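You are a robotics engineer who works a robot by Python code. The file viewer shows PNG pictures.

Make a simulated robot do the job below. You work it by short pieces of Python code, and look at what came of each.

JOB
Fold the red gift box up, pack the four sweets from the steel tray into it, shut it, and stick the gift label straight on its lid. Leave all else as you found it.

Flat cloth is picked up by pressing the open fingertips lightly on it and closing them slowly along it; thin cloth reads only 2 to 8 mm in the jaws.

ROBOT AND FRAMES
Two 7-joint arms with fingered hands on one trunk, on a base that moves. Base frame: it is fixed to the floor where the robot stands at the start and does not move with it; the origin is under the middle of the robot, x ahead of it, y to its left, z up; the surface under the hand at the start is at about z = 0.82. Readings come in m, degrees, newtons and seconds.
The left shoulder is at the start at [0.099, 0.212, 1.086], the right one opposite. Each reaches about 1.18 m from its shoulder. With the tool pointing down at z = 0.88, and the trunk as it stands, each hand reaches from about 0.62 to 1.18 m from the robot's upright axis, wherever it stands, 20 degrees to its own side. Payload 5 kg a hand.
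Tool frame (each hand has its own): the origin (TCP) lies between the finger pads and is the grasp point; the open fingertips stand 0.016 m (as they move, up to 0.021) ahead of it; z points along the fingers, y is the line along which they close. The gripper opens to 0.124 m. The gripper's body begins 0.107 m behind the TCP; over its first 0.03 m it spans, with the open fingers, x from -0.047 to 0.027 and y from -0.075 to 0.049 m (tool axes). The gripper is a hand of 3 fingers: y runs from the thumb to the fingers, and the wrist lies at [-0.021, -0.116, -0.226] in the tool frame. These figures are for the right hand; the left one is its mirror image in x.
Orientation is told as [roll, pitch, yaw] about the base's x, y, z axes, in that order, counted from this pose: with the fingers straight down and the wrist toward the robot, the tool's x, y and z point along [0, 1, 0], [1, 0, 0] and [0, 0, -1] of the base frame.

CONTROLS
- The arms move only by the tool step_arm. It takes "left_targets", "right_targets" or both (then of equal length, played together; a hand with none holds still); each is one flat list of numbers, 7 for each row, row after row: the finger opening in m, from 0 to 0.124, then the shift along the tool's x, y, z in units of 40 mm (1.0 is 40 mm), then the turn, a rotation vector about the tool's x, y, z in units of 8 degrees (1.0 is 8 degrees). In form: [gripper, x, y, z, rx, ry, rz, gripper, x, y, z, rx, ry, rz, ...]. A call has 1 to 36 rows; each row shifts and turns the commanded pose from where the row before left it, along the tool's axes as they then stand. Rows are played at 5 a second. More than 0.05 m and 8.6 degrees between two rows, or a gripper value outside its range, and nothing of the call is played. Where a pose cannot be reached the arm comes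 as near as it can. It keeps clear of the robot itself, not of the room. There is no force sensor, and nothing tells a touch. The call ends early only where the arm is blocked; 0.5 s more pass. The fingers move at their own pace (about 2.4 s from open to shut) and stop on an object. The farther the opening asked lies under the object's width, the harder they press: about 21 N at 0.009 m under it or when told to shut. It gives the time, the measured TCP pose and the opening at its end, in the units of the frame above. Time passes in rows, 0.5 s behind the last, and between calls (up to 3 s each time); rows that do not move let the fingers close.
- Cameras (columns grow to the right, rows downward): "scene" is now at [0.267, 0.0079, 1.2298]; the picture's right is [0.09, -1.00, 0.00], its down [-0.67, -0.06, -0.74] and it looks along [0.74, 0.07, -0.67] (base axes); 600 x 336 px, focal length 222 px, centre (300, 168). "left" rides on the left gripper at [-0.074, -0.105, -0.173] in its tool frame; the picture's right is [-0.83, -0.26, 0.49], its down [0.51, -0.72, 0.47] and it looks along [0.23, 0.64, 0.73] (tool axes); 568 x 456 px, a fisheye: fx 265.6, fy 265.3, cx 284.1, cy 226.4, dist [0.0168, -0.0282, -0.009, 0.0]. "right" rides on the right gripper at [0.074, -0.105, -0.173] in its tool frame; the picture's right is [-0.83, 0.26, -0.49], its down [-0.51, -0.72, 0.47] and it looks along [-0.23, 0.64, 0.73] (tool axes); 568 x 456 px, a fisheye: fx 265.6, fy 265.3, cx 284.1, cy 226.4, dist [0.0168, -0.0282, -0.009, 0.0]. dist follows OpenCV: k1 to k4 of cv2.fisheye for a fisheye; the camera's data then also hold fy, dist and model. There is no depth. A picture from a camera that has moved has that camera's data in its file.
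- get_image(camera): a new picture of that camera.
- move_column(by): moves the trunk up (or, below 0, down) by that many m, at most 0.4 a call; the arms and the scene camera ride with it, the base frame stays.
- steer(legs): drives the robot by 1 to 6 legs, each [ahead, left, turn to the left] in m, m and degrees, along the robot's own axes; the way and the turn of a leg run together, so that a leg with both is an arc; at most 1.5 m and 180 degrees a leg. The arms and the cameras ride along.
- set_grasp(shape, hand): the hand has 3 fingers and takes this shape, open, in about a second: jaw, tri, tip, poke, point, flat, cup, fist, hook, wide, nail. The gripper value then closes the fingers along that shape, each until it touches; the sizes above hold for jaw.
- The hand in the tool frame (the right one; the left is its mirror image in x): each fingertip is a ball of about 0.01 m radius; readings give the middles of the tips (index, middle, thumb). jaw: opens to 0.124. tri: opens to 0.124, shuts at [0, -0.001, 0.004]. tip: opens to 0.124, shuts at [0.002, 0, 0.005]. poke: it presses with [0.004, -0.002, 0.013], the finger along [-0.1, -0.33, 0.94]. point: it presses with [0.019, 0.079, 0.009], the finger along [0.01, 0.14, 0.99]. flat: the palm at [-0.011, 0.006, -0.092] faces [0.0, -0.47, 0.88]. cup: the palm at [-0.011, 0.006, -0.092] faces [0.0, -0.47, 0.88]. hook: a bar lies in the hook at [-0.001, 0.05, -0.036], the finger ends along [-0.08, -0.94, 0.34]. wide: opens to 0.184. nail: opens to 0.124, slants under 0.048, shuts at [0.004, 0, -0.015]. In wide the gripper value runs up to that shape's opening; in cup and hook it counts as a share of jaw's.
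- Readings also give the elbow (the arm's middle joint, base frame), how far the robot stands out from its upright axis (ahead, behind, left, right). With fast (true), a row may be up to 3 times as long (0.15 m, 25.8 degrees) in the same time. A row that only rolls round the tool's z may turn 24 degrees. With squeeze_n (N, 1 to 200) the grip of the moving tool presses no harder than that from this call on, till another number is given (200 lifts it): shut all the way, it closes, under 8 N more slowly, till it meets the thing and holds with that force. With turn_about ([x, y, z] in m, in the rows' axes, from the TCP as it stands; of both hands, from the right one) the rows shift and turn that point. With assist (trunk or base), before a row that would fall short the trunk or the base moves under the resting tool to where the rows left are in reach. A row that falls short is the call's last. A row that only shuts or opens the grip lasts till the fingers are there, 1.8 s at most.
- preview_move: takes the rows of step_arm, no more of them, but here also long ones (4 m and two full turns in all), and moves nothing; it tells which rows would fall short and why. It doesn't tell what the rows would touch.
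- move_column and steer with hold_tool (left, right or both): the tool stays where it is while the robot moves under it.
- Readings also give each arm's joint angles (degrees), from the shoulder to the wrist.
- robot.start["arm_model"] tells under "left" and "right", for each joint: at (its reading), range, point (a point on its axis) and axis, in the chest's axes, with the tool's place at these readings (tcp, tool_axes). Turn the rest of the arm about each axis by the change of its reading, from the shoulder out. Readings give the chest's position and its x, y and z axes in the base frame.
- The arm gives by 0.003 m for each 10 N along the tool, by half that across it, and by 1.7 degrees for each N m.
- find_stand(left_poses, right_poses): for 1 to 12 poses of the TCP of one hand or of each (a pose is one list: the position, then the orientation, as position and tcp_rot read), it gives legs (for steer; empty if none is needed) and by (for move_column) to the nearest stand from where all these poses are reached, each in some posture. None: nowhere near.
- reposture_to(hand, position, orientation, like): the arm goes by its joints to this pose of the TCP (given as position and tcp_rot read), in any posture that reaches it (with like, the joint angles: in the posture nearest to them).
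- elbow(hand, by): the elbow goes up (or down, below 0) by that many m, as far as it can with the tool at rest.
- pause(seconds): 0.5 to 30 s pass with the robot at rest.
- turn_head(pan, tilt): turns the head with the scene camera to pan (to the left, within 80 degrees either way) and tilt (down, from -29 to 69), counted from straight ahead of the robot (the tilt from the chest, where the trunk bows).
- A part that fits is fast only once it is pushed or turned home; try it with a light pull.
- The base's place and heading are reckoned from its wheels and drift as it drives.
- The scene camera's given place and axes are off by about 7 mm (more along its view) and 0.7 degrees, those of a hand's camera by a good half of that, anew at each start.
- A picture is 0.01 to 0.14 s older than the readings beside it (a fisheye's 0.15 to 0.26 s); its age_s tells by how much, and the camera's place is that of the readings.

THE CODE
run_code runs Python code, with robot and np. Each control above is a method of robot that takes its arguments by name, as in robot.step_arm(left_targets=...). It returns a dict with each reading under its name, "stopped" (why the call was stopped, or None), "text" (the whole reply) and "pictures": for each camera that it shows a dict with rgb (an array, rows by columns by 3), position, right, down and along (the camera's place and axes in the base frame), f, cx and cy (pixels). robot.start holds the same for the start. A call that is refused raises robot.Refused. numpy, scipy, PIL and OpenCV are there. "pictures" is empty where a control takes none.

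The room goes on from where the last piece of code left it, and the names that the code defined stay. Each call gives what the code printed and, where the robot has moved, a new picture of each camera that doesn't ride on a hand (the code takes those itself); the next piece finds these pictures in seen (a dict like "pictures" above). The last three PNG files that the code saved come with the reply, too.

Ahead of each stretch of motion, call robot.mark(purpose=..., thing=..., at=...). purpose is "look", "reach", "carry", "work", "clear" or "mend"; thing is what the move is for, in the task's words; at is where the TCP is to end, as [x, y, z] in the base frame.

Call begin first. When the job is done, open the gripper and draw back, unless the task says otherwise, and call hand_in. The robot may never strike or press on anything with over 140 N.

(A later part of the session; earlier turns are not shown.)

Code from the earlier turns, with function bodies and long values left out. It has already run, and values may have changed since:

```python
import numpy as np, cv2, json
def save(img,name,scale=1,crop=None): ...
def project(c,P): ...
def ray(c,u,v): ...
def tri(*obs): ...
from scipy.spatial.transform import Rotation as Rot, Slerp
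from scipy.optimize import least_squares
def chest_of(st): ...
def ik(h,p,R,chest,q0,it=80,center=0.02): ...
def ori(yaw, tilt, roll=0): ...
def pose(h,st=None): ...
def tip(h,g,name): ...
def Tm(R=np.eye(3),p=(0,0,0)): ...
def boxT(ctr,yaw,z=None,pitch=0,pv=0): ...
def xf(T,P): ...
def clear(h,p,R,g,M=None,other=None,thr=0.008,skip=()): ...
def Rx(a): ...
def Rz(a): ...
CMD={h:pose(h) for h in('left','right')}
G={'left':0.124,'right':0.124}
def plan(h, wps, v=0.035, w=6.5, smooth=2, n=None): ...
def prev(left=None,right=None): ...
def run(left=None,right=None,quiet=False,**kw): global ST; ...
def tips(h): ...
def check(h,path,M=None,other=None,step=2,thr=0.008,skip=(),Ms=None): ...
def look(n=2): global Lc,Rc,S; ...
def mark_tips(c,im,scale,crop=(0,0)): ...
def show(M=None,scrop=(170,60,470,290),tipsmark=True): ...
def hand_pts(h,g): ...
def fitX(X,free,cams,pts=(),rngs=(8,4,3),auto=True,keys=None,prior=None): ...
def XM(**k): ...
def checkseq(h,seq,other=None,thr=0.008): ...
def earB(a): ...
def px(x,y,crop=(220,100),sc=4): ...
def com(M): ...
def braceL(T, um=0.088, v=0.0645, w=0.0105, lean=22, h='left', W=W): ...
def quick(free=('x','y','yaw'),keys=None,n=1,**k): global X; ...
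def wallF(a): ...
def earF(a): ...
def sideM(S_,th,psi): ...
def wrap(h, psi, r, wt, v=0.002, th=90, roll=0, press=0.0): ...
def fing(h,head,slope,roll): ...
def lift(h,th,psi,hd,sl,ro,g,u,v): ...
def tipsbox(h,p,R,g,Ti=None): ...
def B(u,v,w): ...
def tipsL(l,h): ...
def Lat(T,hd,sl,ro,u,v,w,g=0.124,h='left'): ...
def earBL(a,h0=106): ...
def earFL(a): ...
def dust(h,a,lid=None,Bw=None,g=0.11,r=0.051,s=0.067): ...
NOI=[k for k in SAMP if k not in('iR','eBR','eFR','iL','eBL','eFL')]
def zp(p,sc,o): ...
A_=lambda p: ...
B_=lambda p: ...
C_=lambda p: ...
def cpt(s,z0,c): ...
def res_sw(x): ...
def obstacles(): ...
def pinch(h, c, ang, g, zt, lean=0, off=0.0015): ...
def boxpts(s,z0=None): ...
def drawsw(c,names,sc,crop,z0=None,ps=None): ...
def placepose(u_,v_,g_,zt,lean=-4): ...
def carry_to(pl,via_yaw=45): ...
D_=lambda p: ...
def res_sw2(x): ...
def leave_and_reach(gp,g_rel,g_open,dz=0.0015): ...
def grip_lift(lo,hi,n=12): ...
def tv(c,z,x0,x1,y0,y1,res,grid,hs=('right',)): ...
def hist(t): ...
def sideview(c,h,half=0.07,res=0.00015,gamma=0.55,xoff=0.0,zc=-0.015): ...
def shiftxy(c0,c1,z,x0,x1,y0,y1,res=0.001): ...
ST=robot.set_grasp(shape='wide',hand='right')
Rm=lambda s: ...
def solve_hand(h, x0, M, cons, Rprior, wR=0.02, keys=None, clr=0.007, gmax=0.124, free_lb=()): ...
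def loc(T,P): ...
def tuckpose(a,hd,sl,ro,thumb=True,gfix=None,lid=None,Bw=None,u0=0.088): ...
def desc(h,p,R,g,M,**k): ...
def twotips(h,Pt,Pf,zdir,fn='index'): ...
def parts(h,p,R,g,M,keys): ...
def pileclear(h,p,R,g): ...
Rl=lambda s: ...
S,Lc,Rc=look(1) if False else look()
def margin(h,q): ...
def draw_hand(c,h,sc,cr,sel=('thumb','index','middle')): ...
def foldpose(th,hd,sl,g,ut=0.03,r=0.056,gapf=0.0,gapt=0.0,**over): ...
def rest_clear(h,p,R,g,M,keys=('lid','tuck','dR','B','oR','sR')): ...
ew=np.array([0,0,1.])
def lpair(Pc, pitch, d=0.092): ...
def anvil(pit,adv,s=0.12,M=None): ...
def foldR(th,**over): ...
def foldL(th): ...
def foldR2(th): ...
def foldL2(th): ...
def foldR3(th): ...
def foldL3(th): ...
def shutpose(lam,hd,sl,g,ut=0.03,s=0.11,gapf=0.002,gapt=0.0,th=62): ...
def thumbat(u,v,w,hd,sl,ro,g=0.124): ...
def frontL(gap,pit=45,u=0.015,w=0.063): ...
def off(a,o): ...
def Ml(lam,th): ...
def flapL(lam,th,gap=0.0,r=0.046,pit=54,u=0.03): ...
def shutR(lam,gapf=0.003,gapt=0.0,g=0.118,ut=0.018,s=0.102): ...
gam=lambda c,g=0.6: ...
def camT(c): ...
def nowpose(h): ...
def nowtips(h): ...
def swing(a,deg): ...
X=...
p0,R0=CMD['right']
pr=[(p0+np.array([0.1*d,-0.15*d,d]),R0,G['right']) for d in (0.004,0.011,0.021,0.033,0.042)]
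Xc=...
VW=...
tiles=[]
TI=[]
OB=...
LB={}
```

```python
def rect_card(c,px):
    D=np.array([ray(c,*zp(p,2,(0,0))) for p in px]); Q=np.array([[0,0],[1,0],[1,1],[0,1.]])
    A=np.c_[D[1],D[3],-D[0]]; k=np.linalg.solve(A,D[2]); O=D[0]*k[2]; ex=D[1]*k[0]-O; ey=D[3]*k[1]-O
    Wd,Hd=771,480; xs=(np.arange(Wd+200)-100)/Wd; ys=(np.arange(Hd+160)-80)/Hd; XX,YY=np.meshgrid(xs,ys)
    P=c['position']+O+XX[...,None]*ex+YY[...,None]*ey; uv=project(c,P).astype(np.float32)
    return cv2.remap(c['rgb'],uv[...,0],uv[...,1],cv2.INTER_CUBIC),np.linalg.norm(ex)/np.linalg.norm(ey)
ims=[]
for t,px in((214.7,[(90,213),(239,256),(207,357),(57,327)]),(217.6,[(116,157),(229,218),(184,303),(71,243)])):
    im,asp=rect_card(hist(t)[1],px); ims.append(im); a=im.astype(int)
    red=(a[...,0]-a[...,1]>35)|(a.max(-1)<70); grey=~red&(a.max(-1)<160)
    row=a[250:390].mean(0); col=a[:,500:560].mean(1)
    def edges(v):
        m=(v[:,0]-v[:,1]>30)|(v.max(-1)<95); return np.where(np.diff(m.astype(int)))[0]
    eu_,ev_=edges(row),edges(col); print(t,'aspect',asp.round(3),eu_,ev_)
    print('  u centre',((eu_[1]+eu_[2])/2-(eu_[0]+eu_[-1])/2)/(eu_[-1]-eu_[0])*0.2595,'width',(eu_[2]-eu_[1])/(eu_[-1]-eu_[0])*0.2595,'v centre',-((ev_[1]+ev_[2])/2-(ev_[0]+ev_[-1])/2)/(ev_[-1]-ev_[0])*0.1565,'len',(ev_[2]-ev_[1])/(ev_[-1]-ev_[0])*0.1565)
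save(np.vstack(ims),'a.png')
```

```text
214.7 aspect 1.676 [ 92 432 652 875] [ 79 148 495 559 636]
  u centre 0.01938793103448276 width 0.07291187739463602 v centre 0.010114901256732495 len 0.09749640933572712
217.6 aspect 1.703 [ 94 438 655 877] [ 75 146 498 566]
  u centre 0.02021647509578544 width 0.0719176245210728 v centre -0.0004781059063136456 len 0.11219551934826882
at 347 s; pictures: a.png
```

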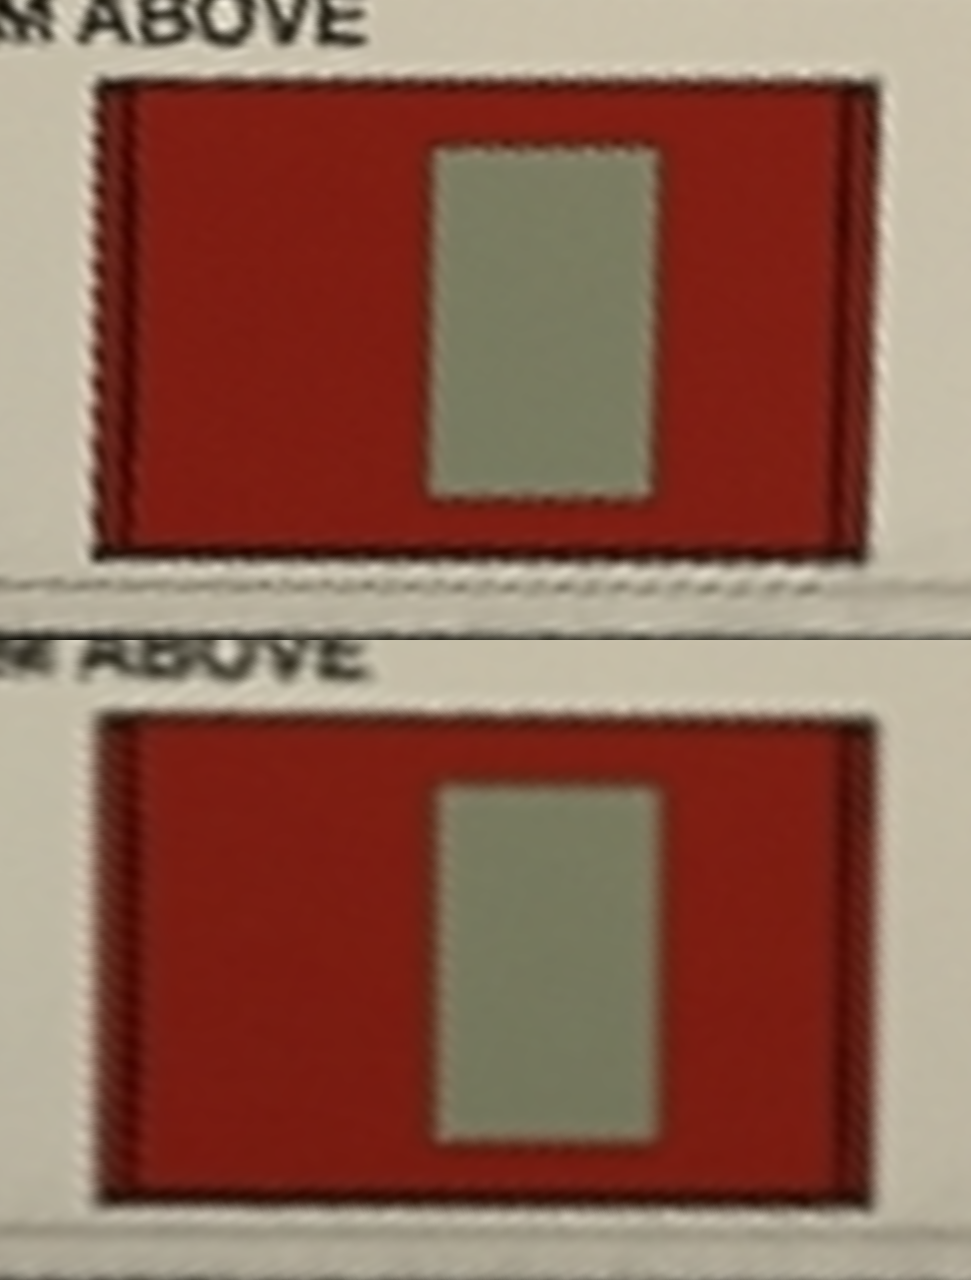

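```python
X=dict(Xc,B=91.0,lid=90.0,tuck=89); Tc=boxT([X['x'],X['y']],X['yaw']); Ti=np.linalg.inv(Tc); eu,ev=Tc[:3,0],Tc[:3,1]
LN=(LB['NL']+LB['NR'])/2; LF=(LB['FL']+LB['FR'])/2; hdL=np.degrees(np.arctan2(*(LF-LN)[[1,0]])); eL=Rz(hdL)@np.array([1,0,0.]); print(LN,hdL,np.degrees(np.arctan2(*(LB['NL']-LB['NR'])[[1,0]]))-90)
PP=np.array([0,-0.0003,0.0045])   # pinch point in the tool frame
def pinchL(P,hd,pit,g):
    R=ori(hd,90-pit); return np.asarray(P)-R@PP,R,g
def rpair(Pc,tilt,d=0.04):
    z=-ew*np.cos(np.radians(tilt))-ev*np.sin(np.radians(tilt))
    p,R,g=twotips('right',Pc+eu*d/2,Pc-eu*d/2,z,'middle'); return p,R,round(g,3)
Pg=LN+eL*0.011; Pg[2]=0.895
pre=pinchL(Pg-eL*0.04,hdL,6,0.034)
p0,R0=CMD['left']; sl=Slerp([0,1],Rot.from_matrix([R0,pre[1]]))
wl=[(np.array([0.51,0.10,0.985]),sl(0.36).as_matrix(),0.058),(np.array([0.515,0.25,0.95]),sl(0.76).as_matrix(),0.042),(pre[0]+[-0.008,-0.02,0.008],sl(0.98).as_matrix(),0.034),pre]
pl=plan('left',wl,v=0.04,w=7,smooth=3)
wait=rpair(B(0.105,0.05,0.135),20); print(wait[2],tipsbox('right',*wait))
pr=plan('right',[wait],smooth=3,n=len(pl))
check('left',pl,XM(),other=pr,step=1,thr=0.02); check('right',pr,XM(),other=pl,step=1,thr=0.02)
prev(pl,pr)
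q=ik('left',*pre[:2],chest_of(ST),[100,40,-60,125,20,-20,-100])[0]
for nm,a in(('pre',pre),('lay',pinchL(B(0.02,-0.04,0.117),X['yaw'],22,0))):
    print(nm,ik('left',a[0],a[1],chest_of(ST),q),clear('left',*a,XM(),thr=0.03))
```

```text
[0.56265635 0.35747428 0.89471787] -3.4828900448489155 -3.7742753596807006
0.017 [[94.0, 29.0, 142.0], [85.0, 50.0, 135.0], [125.0, 50.0, 135.0]]
  left 2 ['IK 0.003 0.4 [102.  61. -54. 142.  57. -61.  -9.]']
  left 3 ['IK 0.009 1.2 [ 96.  66. -50. 142.  55. -53.  -8.]']
  left 4 ['IK 0.012 1.6 [ 88.  71. -44. 142.  51. -44.  -5.]']
  left 5 ['IK 0.013 1.7 [ 79.  76. -38. 142.  45. -34.   2.]']
  left 6 ['IK 0.012 1.6 [ 66.  82. -31. 142.  29. -25.  18.]']
  left 7 ['IK 0.009 1.1 [ 42.  87. -13. 142.  -5. -20.  52.]']
  left 8 ['IK 0.003 0.4 [  9.  82.  16. 142. -22. -19.  66.]']
left 17 rows; end q [ 21.  20.  26. 123. -31.  14.  64.] elbow [-0.11  0.31  0.65]
right 17 rows; end q [ 117.   29.  -64.   66.  125. -106.  -58.] elbow [ 0.41 -0.5   1.04]
['left hand would fall short: row 5 (row 5: joint 4 at its end (1 is at the shoulder); short by 0.012 m and 3.0 degrees; another posture of the arm reaches the last pose; with assist the robot looks for a place from which the rows are in reach)', 'left fingertips at the last pose, as now bent (base frame): [[0.538, 0.351, 0.939], [0.538, 0.376, 0.94], [0.528, 0.361, 0.849]]', 'right fingertips at the last pose, as now bent (base frame): [[0.611, -0.131, 0.972], [0.632, -0.12, 0.965], [0.67, -0.254, 0.949]]']
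pre (array([ 11.26778391,  41.63596025,  16.20191071, 122.7768115 ,  61.63277908,  22.29131943, -19.28189317]), np.float64(1.424196105131608e-09), np.float64(5.57746375077271e-07)) ['table/thumb10:23']
lay (array([ 50.78289243,  12.52808542, -43.69564245, 134.31391209, -54.56699304, -59.07971738,  48.03160567]), np.float64(7.069213931636116e-10), np.float64(2.5564458103961115e-07)) ['F/thumb4:16', 'lid/thumb3:18', 'tuck/thumb3:18']
at 347 s; pictures: scene
```

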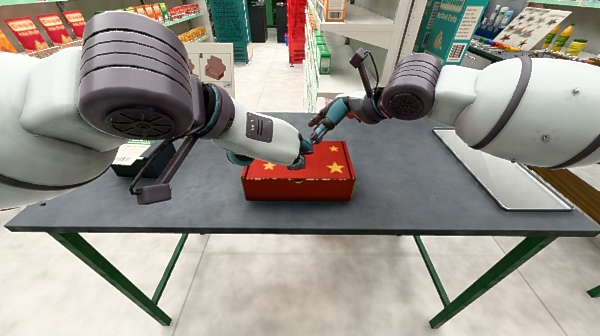

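```python
def pinchL(P,hd,pit,g):
    R=ori(hd,90-pit)@Rz(180); return np.asarray(P)-R@PP,R,g
hdL=-3.6; eL=Rz(hdL)@np.array([1,0,0.])
pre=pinchL(Pg-eL*0.04,hdL,6,0.034)
p0,R0=CMD['left']; sl=Slerp([0,1],Rot.from_matrix([R0,pre[1]])); print(np.degrees(Rot.from_matrix(R0.T@pre[1]).magnitude()))
wl=[(np.array([0.52,0.10,0.975]),sl(0.36).as_matrix(),0.058),(np.array([0.525,0.25,0.945]),sl(0.72).as_matrix(),0.042),(pre[0]+[-0.005,-0.02,0.008],sl(0.96).as_matrix(),0.034),pre]
pl=plan('left',wl,v=0.04,w=7,smooth=3)
pr=plan('right',[wait],smooth=3,n=len(pl))
print(np.degrees(Rot.from_matrix(CMD['right'][1].T@wait[1]).magnitude()))
check('left',pl,XM(),other=pr,step=1,thr=0.02); check('right',pr,XM(),other=pl,step=1,thr=0.02)
prev(pl,pr)
q=ik('left',*pre[:2],chest_of(ST),[100,40,-60,125,60,-20,-100])[0]
for nm,a in(('pre',pre),('lay',pinchL(B(0.02,-0.04,0.117),X['yaw'],22,0))):
    print(nm,ik('left',a[0],a[1],chest_of(ST),q),clear('left',*a,XM(),thr=0.03))
```

```text
98.95067328174127
122.48205517319853
  left 16 ['table/middle5:16']
left 17 rows; end q [  95.   97.  -69.  136.   48.  -46. -125.] elbow [-0.04  0.61  1.11]
right 17 rows; end q [ 117.   29.  -64.   66.  125. -106.  -58.] elbow [ 0.41 -0.5   1.04]
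['every row is in reach', 'left fingertips at the last pose, as now bent (base frame): [[0.53, 0.369, 0.851], [0.527, 0.344, 0.85], [0.538, 0.36, 0.941]]', 'right fingertips at the last pose, as now bent (base frame): [[0.611, -0.131, 0.972], [0.632, -0.12, 0.965], [0.67, -0.254, 0.949]]']
pre (array([  43.88073029,  107.00777441,  -25.82310142,  136.01337268,   40.25513157,  -36.00823349, -109.17969179]), np.float64(2.3968155572326723e-09), np.float64(6.331102069014013e-07)) ['table/middle5:16']
lay (array([135.24022696,  27.39495483, -93.05961094, 125.39716222,  66.64403397, -90.97195076, -81.07407814]), np.float64(2.7721426769063862e-05), np.float64(0.005978662611596027)) ['F/middle4:7', 'lid/middle4:11', 'tuck/middle4:11']
at 347 s; pictures: scene
```

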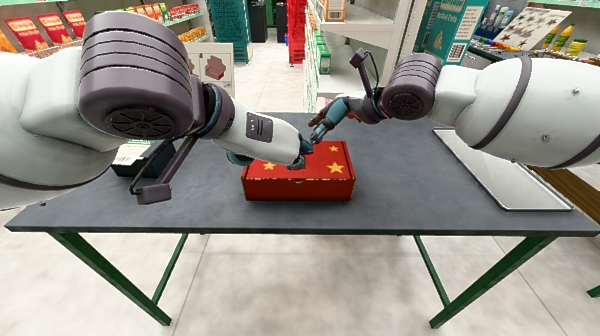

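```python
pre=pinchL(Pg-eL*0.036+[0,0,0.001],hdL,7,0.03)
wl=[(np.array([0.52,0.10,0.975]),sl(0.36).as_matrix(),0.058),(np.array([0.525,0.25,0.948]),sl(0.72).as_matrix(),0.042),(pre[0]+[-0.005,-0.02,0.01],sl(0.96).as_matrix(),0.03),pre]
pl=plan('left',wl,v=0.04,w=7,smooth=3)
check('left',pl,XM(),step=1,thr=0.02)
robot.mark(purpose='reach',thing='gift label',at=pinchL(Pg,hdL,7,0)[0].tolist())
run(pl)
look(2)
def draw_label(c,C4,sc,cr):
    im=cv2.resize(c['rgb'][cr[1]:cr[3],cr[0]:cr[2]],None,fx=sc,fy=sc,interpolation=cv2.INTER_CUBIC)
    for a,b in zip(C4,np.roll(C4,-1,0)):
        for q in (project(c,np.linspace(a,b,14))-np.array(cr[:2])+0.5)*sc-0.5:
            if abs(q).max()<5000: cv2.circle(im,(int(round(q[0])),int(round(q[1]))),2,(255,0,255),-1)
    return mark_tips(c,im,sc,cr)
C4=np.array([LB[k] for k in('NL','NR','FR','FL')])
save(draw_label(Lc,C4,2,(0,0,568,456)),'l.png'); save(draw_label(S,C4,6,(30,90,200,210)),'s.png'); save(draw_label(Rc,C4,6,(10,230,170,400)),'r.png')
print(tips('left').round(4))
```

```text
left 16 ['table/middle5:19']
left 17 rows; end q [  96.   96.  -69.  135.   50.  -48. -127.] elbow [-0.03  0.61  1.11]
left t 350.9 p [0.532, 0.3586, 0.8946] err mm [-1.2 -0.7 -1.7] deg [-0.2  0.1 -0.2] w 0.0287 q [99, 96, -71, 136, 51, -48, -128] el [-0.03, 0.6, 1.1]
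right t 350.9 p [0.6426, -0.1171, 0.9357] err mm [0.9 0.6 1.3] deg [0.1 0.4 0.2] w 0.1178 q [124, 52, -85, 115, 67, -49, 98] el [0.3, -0.65, 1.07]
[[0.5344 0.3666 0.8708]
 [0.5333 0.3435 0.8692]
 [0.539  0.3585 0.9196]]
at 351 s; pictures: scene, l.png, s.png, r.png
```

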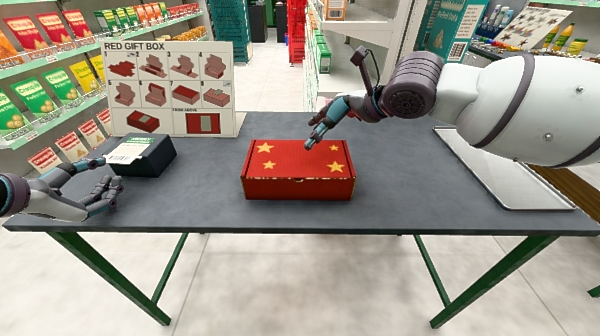

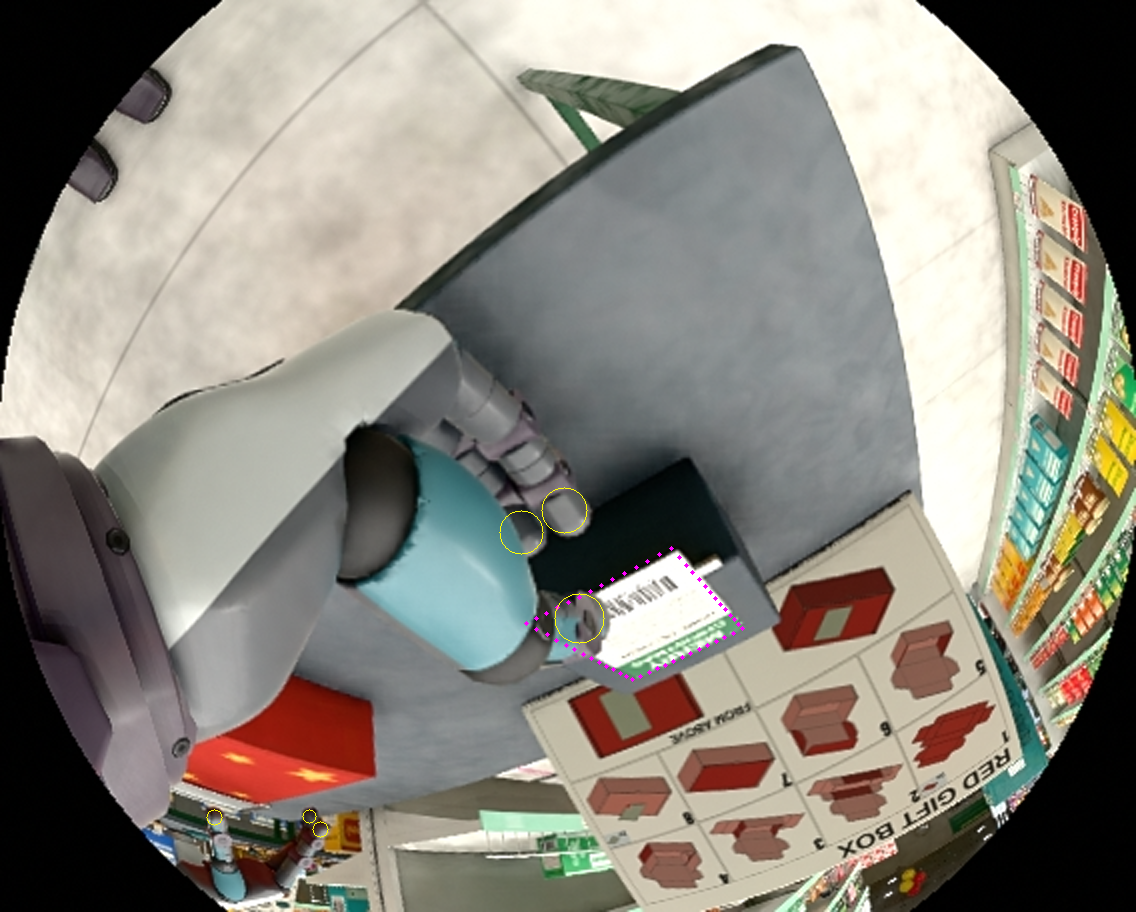

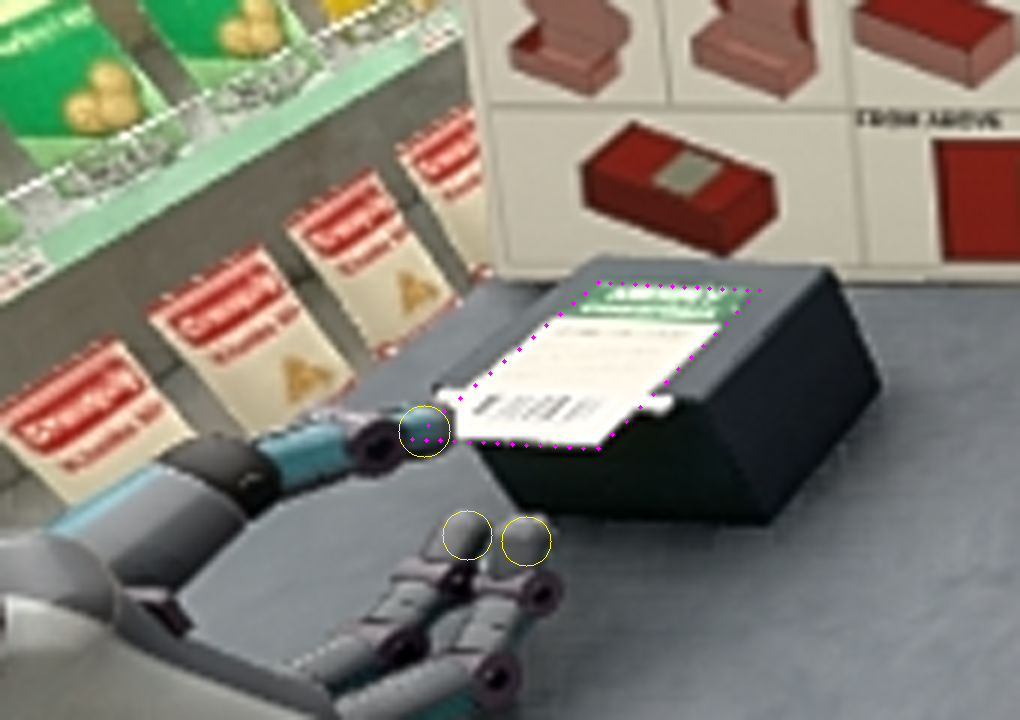

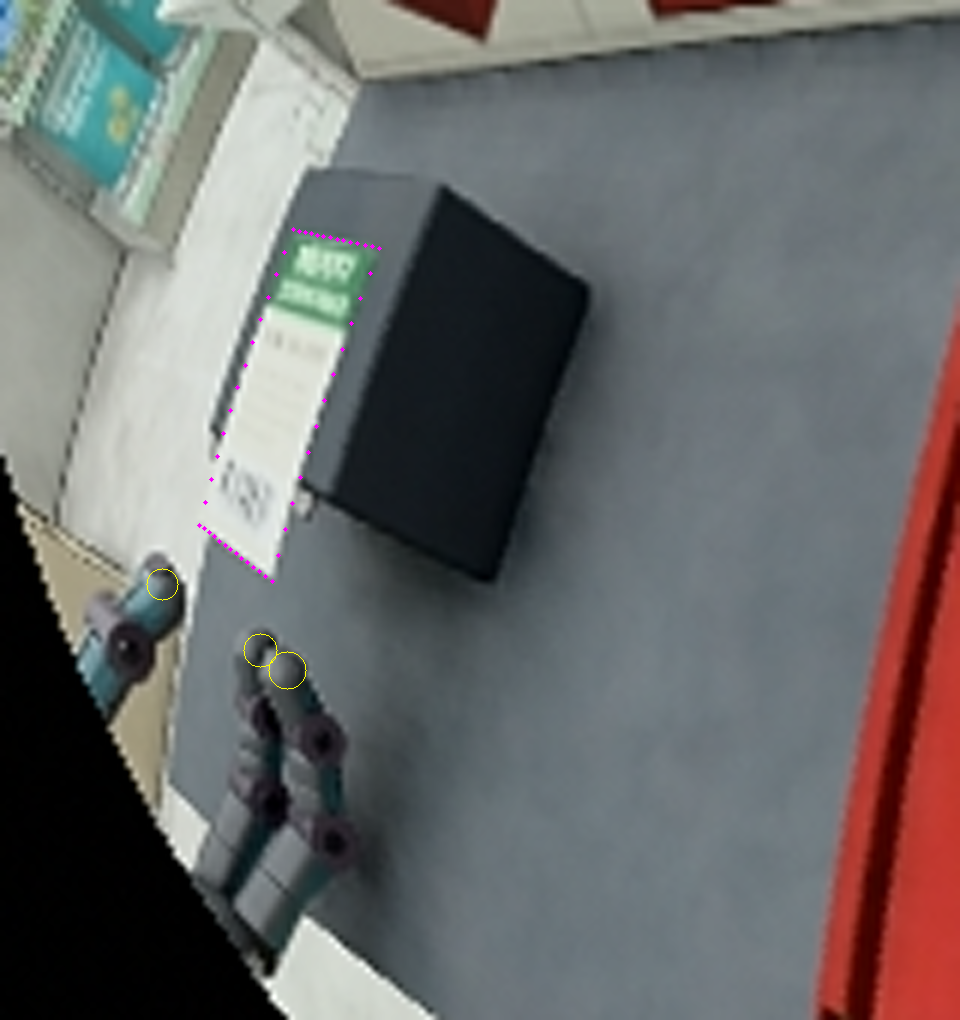

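```python
Pg=LN+eL*0.011; Pg[2]=0.8962; Pg[1]+=0.002
a=pinchL(Pg,hdL,7,0.018)
pl=plan('left',[a],v=0.013,smooth=1); print(len(pl),[round(x[2],3) for x in pl])
run(pl,squeeze_n=10)
print(tips('left').round(4))
zc=(tips('left')[2,2]+tips('left')[:2,2].mean())/2; print('mid height',zc)
a=(a[0]+[0,0,np.clip(0.895-zc,-0.002,0.002)*0.6],a[1],0.0)
run([a,a],squeeze_n=10)
look(2)
save(draw_label(Lc,C4,5,(220,220,420,370)),'l.png'); save(draw_label(S,C4,8,(80,115,200,200)),'s.png'); save(draw_label(Rc,C4,7,(20,240,140,370)),'r.png')
print(tips('left').round(4),np.array(ST['left_fingertips'])*1000)
```

```text
3 [np.float64(0.026), np.float64(0.022), np.float64(0.018)]
left t 352.0 p [0.5682, 0.3593, 0.896] err mm [-0.9  0.2 -0.5] deg [-0.2  0.2  0. ] w 0.0195 q [98, 92, -69, 131, 52, -50, -129] el [-0.0, 0.61, 1.08]
right t 352.0 p [0.6428, -0.1169, 0.9355] err mm [1.1 0.8 1.1] deg [0.1 0.4 0.2] w 0.1178 q [124, 52, -85, 115, 67, -49, 98] el [0.3, -0.65, 1.07]
[[0.571  0.3669 0.8772]
 [0.5697 0.3439 0.8749]
 [0.5736 0.3586 0.9139]]
mid height 0.8949541092177883
left t 353.6 p [0.568, 0.3588, 0.8968] err mm [-1.1 -0.3  0.3] deg [-0.2  0.1  0. ] w 0.0002 q [98, 92, -69, 131, 52, -50, -129] el [-0.0, 0.61, 1.08]
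right t 353.6 p [0.6425, -0.1171, 0.9358] err mm [0.8 0.6 1.4] deg [0.2 0.4 0.2] w 0.1178 q [124, 52, -85, 115, 67, -49, 98] el [0.3, -0.65, 1.08]
[[0.5725 0.3682 0.8886]
 [0.5711 0.3435 0.8884]
 [0.5715 0.3593 0.9049]] [[-9.7  7.6  4.9]
 [15.   7.9  5.1]
 [-0.7 -8.5  2.4]]
at 354 s; pictures: scene, l.png, s.png, r.png
```

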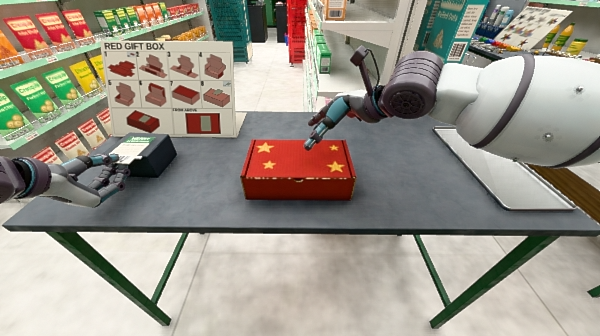

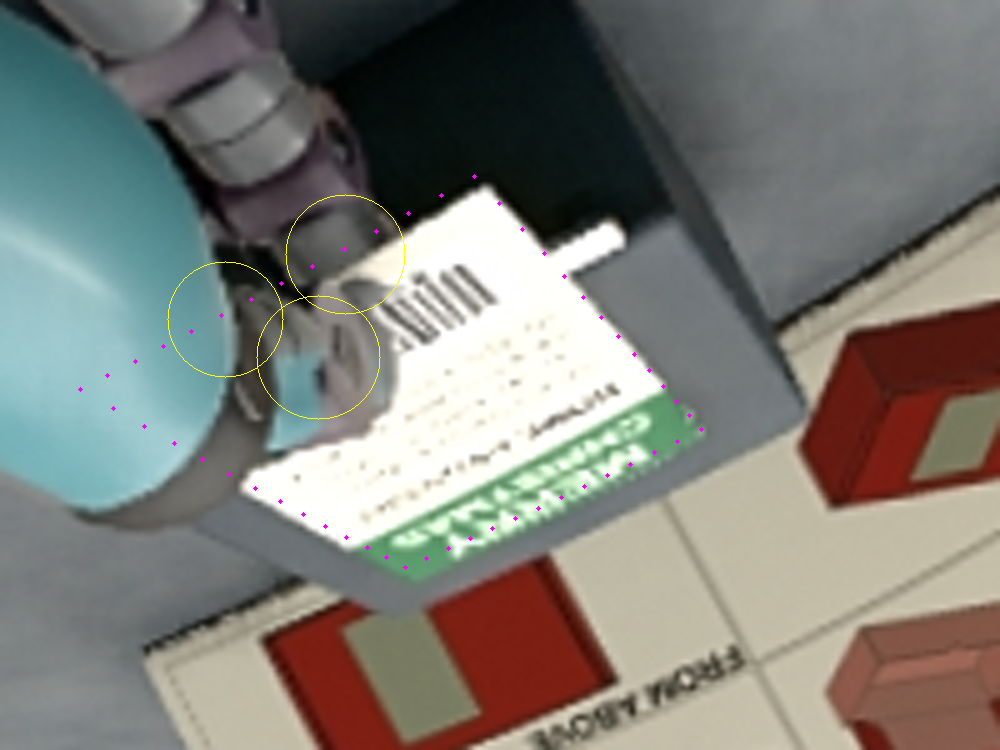

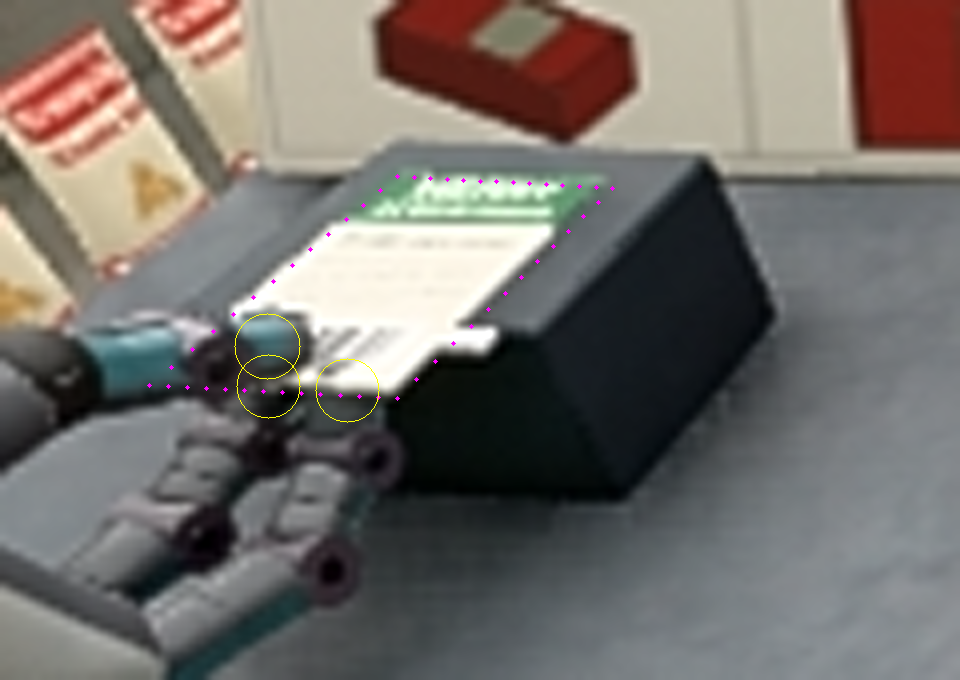

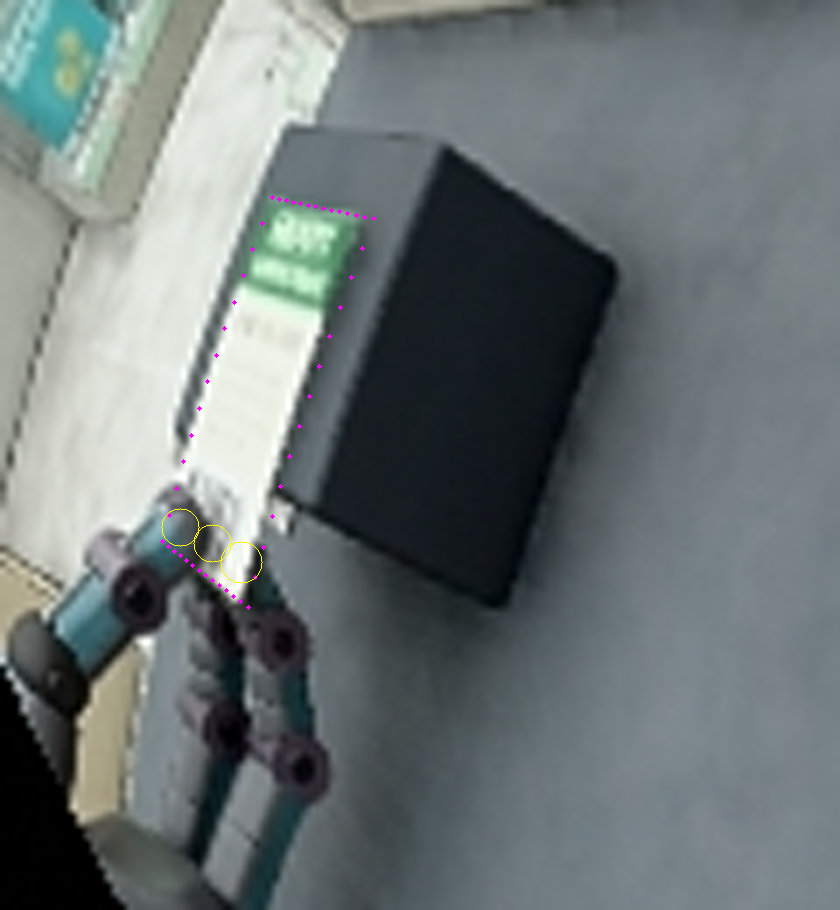

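```python
St2=S
P0=CMD['left'][0]+CMD['left'][1]@PP
pl=[pinchL(P0+eL*dx+ew*dz,hdL,pt,0.0) for dx,dz,pt in((0,0.004,8),(0,0.011,10),(-0.001,0.02,12),(-0.003,0.031,13),(-0.007,0.043,13),(-0.012,0.056,12))]
robot.mark(purpose='carry',thing='gift label',at=pinchL(B(0.02,-0.04,0.117),X['yaw'],22,0)[0].tolist())
run(pl,squeeze_n=10)
look(2)
save(mark_tips(Lc,cv2.resize(Lc['rgb'][170:420,190:460],None,fx=4,fy=4,interpolation=cv2.INTER_CUBIC),4,(190,170)),'l.png'); save(S['rgb'],'s.png',8,(70,100,200,200)); save(Rc['rgb'],'r.png',7,(0,230,140,370))
print(tips('left').round(4),np.array(ST['left_fingertips'])*1000)
```

```text
left t 355.3 p [0.5584, 0.3623, 0.9531] err mm [1.2 2.5 0.2] deg [-0.1  0.  -0.1] w 0.0002 q [103, 92, -62, 131, 67, -60, -138] el [-0.0, 0.61, 1.09]
right t 355.3 p [0.6424, -0.1172, 0.9357] err mm [0.7 0.5 1.3] deg [0.2 0.4 0.2] w 0.1178 q [124, 52, -85, 115, 67, -49, 98] el [0.3, -0.65, 1.08]
[[0.5622 0.3718 0.9446]
 [0.5604 0.3469 0.945 ]
 [0.5626 0.3627 0.9609]] [[-9.7  7.6  4.9]
 [15.2  7.3  4.6]
 [-0.7 -8.5  2.4]]
at 355 s; pictures: scene, l.png, s.png, r.png
```

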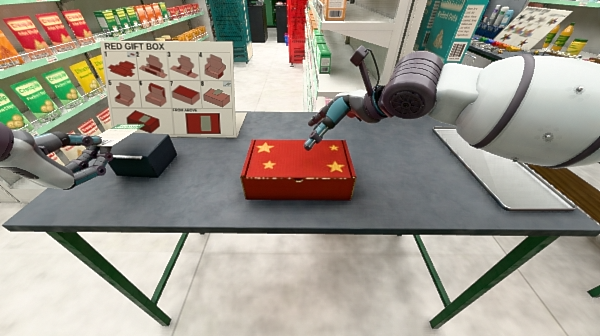

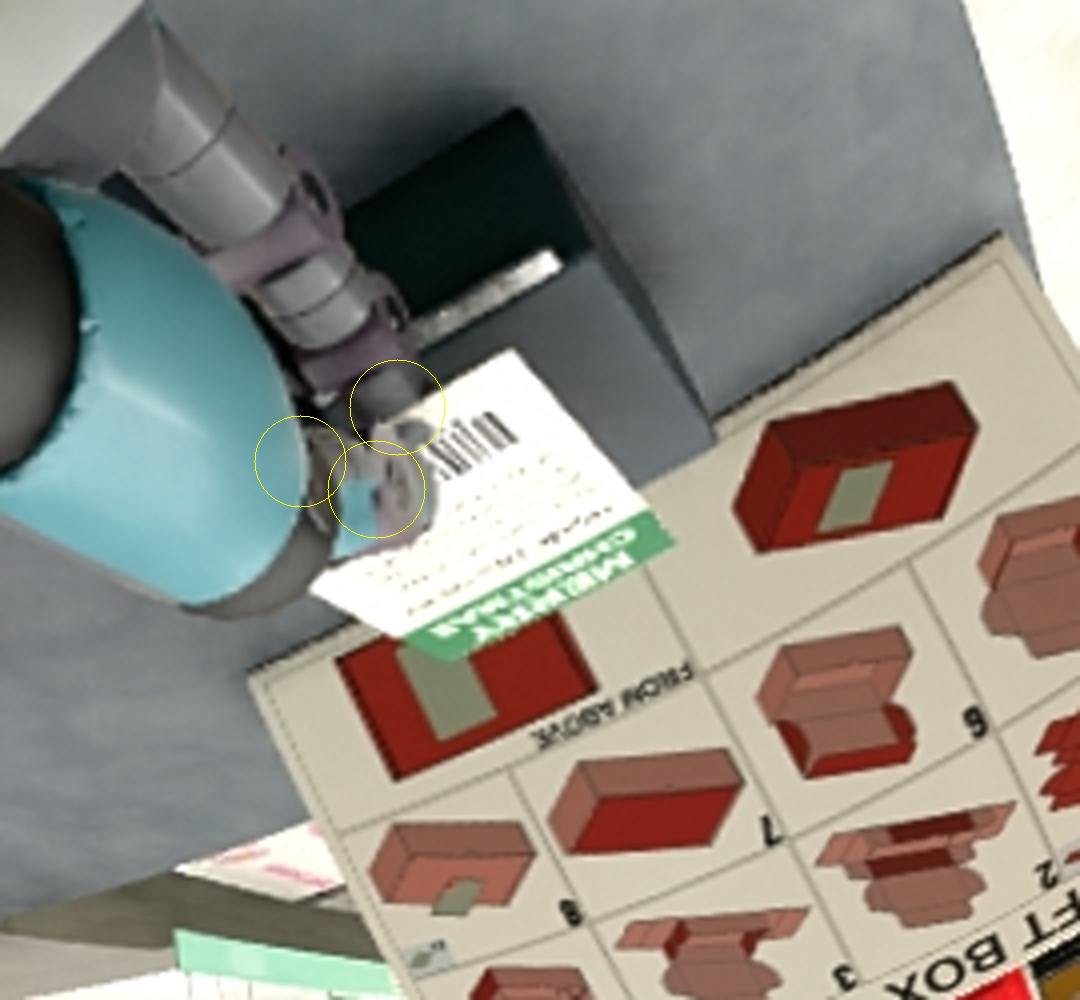

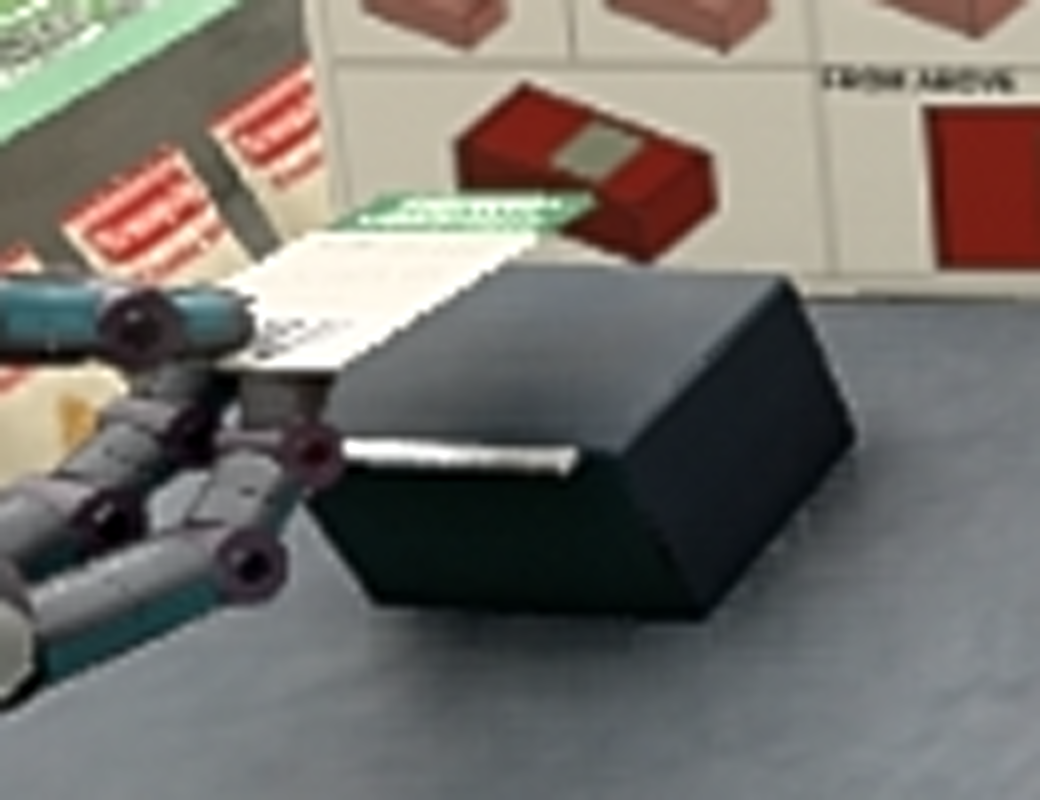

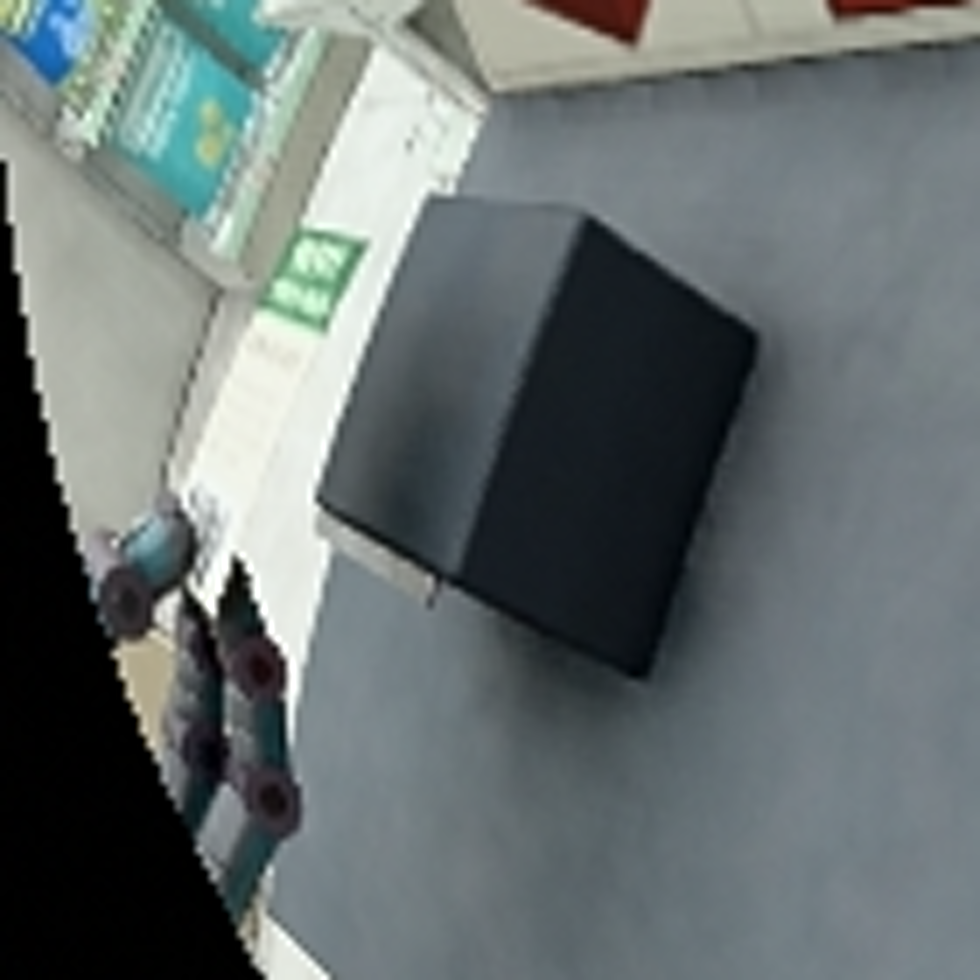

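```python
LW,LL,LG=0.076,0.114,0.0855
LP={'NL':(-LW/2,-LL/2),'NR':(LW/2,-LL/2),'FR':(LW/2,LL/2),'FL':(-LW/2,LL/2),'GL':(-LW/2,LG-LL/2),'GR':(LW/2,LG-LL/2)}
def fitlabel(obs,T0):
    def mk(x): return T0@Tm(Rot.from_rotvec(x[3:]).as_matrix(),x[:3])
    def f(x):
        T=mk(x); return np.concatenate([(project(c,xf(T,list(LP[k])+[0]))-px)*w for c,k,px,w in obs])
    s=least_squares(f,np.zeros(6),x_scale=[.001]*3+[.01]*3); print('res',s.fun.round(1)); return mk(s.x)
def labdesc(T):
    print('centre',T[:3,3].round(4),'heading %.1f'%np.degrees(np.arctan2(T[1,1],T[0,1])),'cross heading %.1f'%(np.degrees(np.arctan2(T[1,0],T[0,0]))+90),'slope down %.1f'%np.degrees(-np.arcsin(T[2,1])),'right side up %.1f'%np.degrees(np.arcsin(T[2,0])))
obs=[(Lc,k,zp(p,4,(190,170)),1.0) for k,p in dict(NL=(511,349),GL=(651,508),FL=(677,543),FR=(448,661),GR=(400,637)).items()]
obs+=[(S,k,zp(p,8,(70,100)),1.0) for k,p in dict(NR=(333,371),GR=(537,233),FR=(600,197),FL=(375,194),GL=(322,229)).items()]
obs+=[(Rc,k,zp(p,7,(0,230)),0.4) for k,p in dict(FL=(298,230),FR=(370,240),GR=(326,332),GL=(254,305)).items()]
T0=Tm(np.array([[0,1,0],[-1,0,0],[0,0,1.]]),[0.61,0.36,0.947])
TL=fitlabel(obs,T0); labdesc(TL)
p,R=pose('left'); L2T=np.linalg.inv(Tm(R,p))@TL; print(L2T.round(4))
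print('pinch in label frame',loc(TL,p+R@PP).round(4))
```

```text
res [-0.2 -0.1 -0.5 -0.2  0.8 -0.  -0.2 -0.  -0.2 -0.4 -0.5 -0.5  0.6  0.   0.2 -0.1  0.9 -0.2 -0.9 -0.  -0.3 -0.8 -0.2 -0.6 -0.3 -0.5 -0.  -0.5]
centre [0.611  0.3587 0.9482] heading -4.4 cross heading -4.2 slope down 5.0 right side up 1.7
[[ 0.9995  0.0119 -0.028   0.0002]
 [-0.0263 -0.1221 -0.9922 -0.0062]
 [-0.0152  0.9924 -0.1217  0.0526]
 [ 0.      0.      0.      1.    ]]
pinch in label frame [ 0.0003 -0.0485  0.    ]
at 355 s; pictures: none, as the robot has not moved
```

```python
KC=['base','F','B','oR','oL','sR','sL']
X=fitX(dict(X),['x','y','yaw'],[S,Rc],rngs=(6,4,3),keys=KC); Tc=boxT([X['x'],X['y']],X['yaw']); Ti=np.linalg.inv(Tc); eu,ev=Tc[:3,0],Tc[:3,1]
WLID=0.0772
def labelT(slope,gap,u=0.02,vfar=0.0555):
    Rl=Tc[:3,:3]@Rx(-slope); far=B(u,vfar,WLID-0.0005+gap); return Tm(Rl,far-Rl@np.array([0,LL/2,0]))
def holdL(TLab):
    T=TLab@np.linalg.inv(L2T); return T[:3,3],T[:3,:3],0.0
for s_ in (15,17,19,21):
    a=holdL(labelT(s_,0)); print(s_,tipsbox('left',*a),clear('left',*a,XM(),thr=0.02),[clear('left',a[0]-ev*d,a[1],g,XM(),thr=0.02) for d,g in((0.0,0.008),(0.02,0.008))])
def rfing(Pc,tilt=25,g=0.012,yaw=0):
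    R=ori(X['yaw']+yaw,-tilt); return np.asarray(Pc)-R@tip('right',g,'fingers'),R,g
wait=rfing(B(0.075,0.06,0.135)); hov=holdL(labelT(19,0.016))
p0,R0=CMD['left']; sl=Slerp([0,1],Rot.from_matrix([R0,hov[1]]))
wl=[(np.array([0.552,0.30,0.975]),sl(0.1).as_matrix()),(np.array([0.548,0.10,0.985]),sl(0.6).as_matrix()),(hov[0]+[0,0.05,0.016],hov[1]),hov]
pl=plan('left',wl,v=0.036,w=6,smooth=3)
pr=plan('right',[wait],smooth=3,n=len(pl)-3)
check('left',pl,XM(),other=pr,step=1,thr=0.02); check('right',pr,XM(),other=pl,step=1,thr=0.02)
print([round(float((xf(Tm(a[1],a[0])@L2T,[0,LL/2,0]))[2]),3) for a in pl])
prev(pl,pr)
pin=rfing(xf(labelT(19,0),[0,LL/2-0.012,0.012])); print(tipsbox('right',*pin),clear('right',*pin,XM(),('left',)+holdL(labelT(19,0)),thr=0.02))
print(ik('right',pin[0],pin[1],chest_of(ST),ST['right_joint angles']))
C,r,Lb=hand_pts('right',0.012); Pq=loc(labelT(19,0),C@pin[1].T+pin[0]); dd=Pq[:,2]-r; print([(Lb[i],round(dd[i]*1000,1),round(Pq[i,1]*1000)) for i in np.argsort(dd)[:10]])
```

```text
{'x': 0.596, 'y': -0.0831, 'yaw': 0.3, 'F': 86.0, 'B': 91.0, 'lid': 90.0, 'eBR': 90.0, 'eFR': 90.0, 'oR': 90.1, 'rR': 180.0, 'eBL': 90.0, 'eFL': 90.0, 'oL': 90.0, 'rL': 180.0, 'dL': 97.9, 'tuck': 89.0, 'dR': 92.6} med 0.19 {'base': 37, 'F': 60, 'B': 48, 'oR': 43, 'oL': 53, 'sR': 31, 'sL': 40}
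15 [[12.0, -50.0, 95.0], [36.0, -50.0, 94.0], [21.0, -43.0, 114.0]] ['F/middle3:-4', 'lid/middle3:-1', 'tuck/middle3:-1'] [['F/middle3:-7', 'lid/middle2:-2', 'tuck/middle3:-2'], ['F/middle2:-1', 'lid/middle1:3', 'tuck/middle1:3']]
17 [[12.0, -49.0, 98.0], [36.0, -49.0, 97.0], [21.0, -42.0, 117.0]] ['F/middle3:1', 'lid/middle3:4', 'tuck/middle3:4'] [['F/middle3:-2', 'lid/middle3:2', 'tuck/middle3:2'], ['F/middle2:2', 'lid/middle1:7', 'tuck/middle1:7']]
19 [[12.0, -48.0, 102.0], [36.0, -48.0, 101.0], [21.0, -40.0, 120.0]] ['F/middle4:5', 'lid/middle3:8', 'tuck/middle3:8'] [['F/middle3:3', 'lid/middle3:6', 'tuck/middle3:6'], ['F/middle2:5', 'lid/middle1:11', 'tuck/middle1:11']]
21 [[12.0, -47.0, 105.0], [36.0, -47.0, 105.0], [21.0, -39.0, 124.0]] ['F/middle4:10', 'lid/middle3:12', 'tuck/middle3:12'] [['F/middle3:8', 'lid/middle3:11', 'tuck/middle3:11'], ['F/middle2:9', 'lid/middle1:14', 'tuck/middle1:14']]
left 16 rows; end q [136.  27. -91. 123.  73. -93. -84.] elbow [0.41 0.31 1.16]
  right 1 ['B/middletip:19', 'lid/middletip:19']
  right 2 ['B/middletip:17', 'lid/middletip:17']
  right 3 ['B/middletip:17', 'lid/middletip:17']
  right 4 ['B/middletip:18', 'lid/middletip:18']
right 13 rows; end q [134.  34. -84.  93.  86. -94.  58.] elbow [ 0.39 -0.53  1.14]
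[0.946, 0.953, 0.959, 0.962, 0.961, 0.961, 0.96, 0.959, 0.957, 0.952, 0.945, 0.939, 0.932, 0.923, 0.917, 0.914]
['every row is in reach', 'left fingertips at the last pose, as now bent (base frame): [[0.549, -0.093, 0.941], [0.549, -0.118, 0.941], [0.554, -0.102, 0.957]]', 'right fingertips at the last pose, as now bent (base frame): [[0.706, -0.145, 0.934], [0.707, -0.17, 0.934], [0.582, -0.155, 0.995]]']
[[8.0, 48.0, 92.0], [32.0, 48.0, 92.0], [17.0, 20.0, 106.0]] ['B/middle2:13', 'lid/indextip:5']
(array([132.47320275,  29.91118044, -87.31286513,  94.43461021,  85.0010803 , -90.11273584,  64.05945494]), np.float64(1.5528335643827108e-05), np.float64(0.006328180648939037))
[('indextip', np.float64(2.0), 45), ('middletip', np.float64(2.0), 45), ('thumbtip', np.float64(6.4), 14), ('middle1', np.float64(8.2), 53), ('index1', np.float64(9.8), 50), ('thumb1', np.float64(13.7), 11), ('middle2', np.float64(14.4), 60), ('index2', np.float64(17.7), 55), ('thumb2', np.float64(20.9), 8), ('middle3', np.float64(23.0), 66)]
at 355 s; pictures: scene
```

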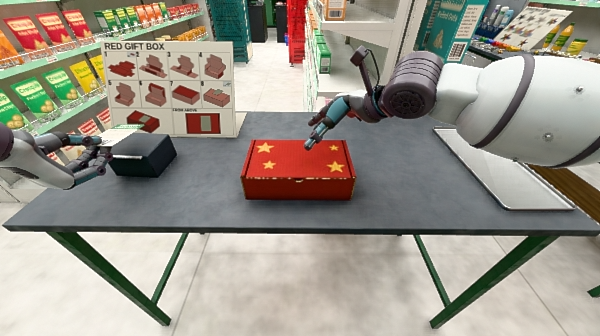

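```python
wait=rfing(B(0.08,0.06,0.135),tilt=30,g=0.02)
pr=plan('right',[wait],smooth=3,n=len(pl)-3)
check('right',pr,XM(),other=pl,step=1,thr=0.012)
run(pl,pr,squeeze_n=10)
look(2)
X=fitX(dict(X),['x','y','yaw'],[S,Lc,Rc],rngs=(4,3),keys=KC)
p,R=pose('left'); TL=Tm(R,p)@L2T; labdesc(TL); C4=xf(TL,[list(LP[k])+[0] for k in('NL','NR','FR','FL')])
save(draw_label(Lc,C4,3,(130,170,480,456)),'l.png'); save(draw_label(S,C4,7,(225,115,375,215)),'s.png'); save(draw_label(Rc,C4,3,(60,150,480,456)),'r.png')
```

```text
right 13 rows; end q [135.  33. -85.  90.  91. -95.  56.] elbow [ 0.39 -0.53  1.15]
left t 359.0 p [0.5499, -0.1043, 0.9516] err mm [ 2.2 -0.6  1.8] deg [ 0.  -0.3  0.2] w 0.0002 q [128, 26, -83, 123, 69, -100, -86] el [0.42, 0.31, 1.11]
right t 359.0 p [0.6451, -0.158, 0.9707] err mm [3.1 1.3 0.6] deg [-0.1  0.2 -0.1] w 0.0211 q [139, 33, -93, 89, 95, -91, 56] el [0.38, -0.53, 1.18]
{'x': 0.5963, 'y': -0.0828, 'yaw': 0.2, 'F': 86.0, 'B': 91.0, 'lid': 90.0, 'eBR': 90.0, 'eFR': 90.0, 'oR': 90.1, 'rR': 180.0, 'eBL': 90.0, 'eFL': 90.0, 'oL': 90.0, 'rL': 180.0, 'dL': 97.9, 'tuck': 89.0, 'dR': 92.6} med 0.24 {'base': 26, 'F': 47, 'oR': 33, 'oL': 42, 'sR': 21, 'sL': 29, 'B': 27}
centre [ 0.6    -0.1034  0.9343] heading 0.6 cross heading 0.6 slope down 18.7 right side up -0.0
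at 359 s; pictures: scene, l.png, s.png, r.png
```

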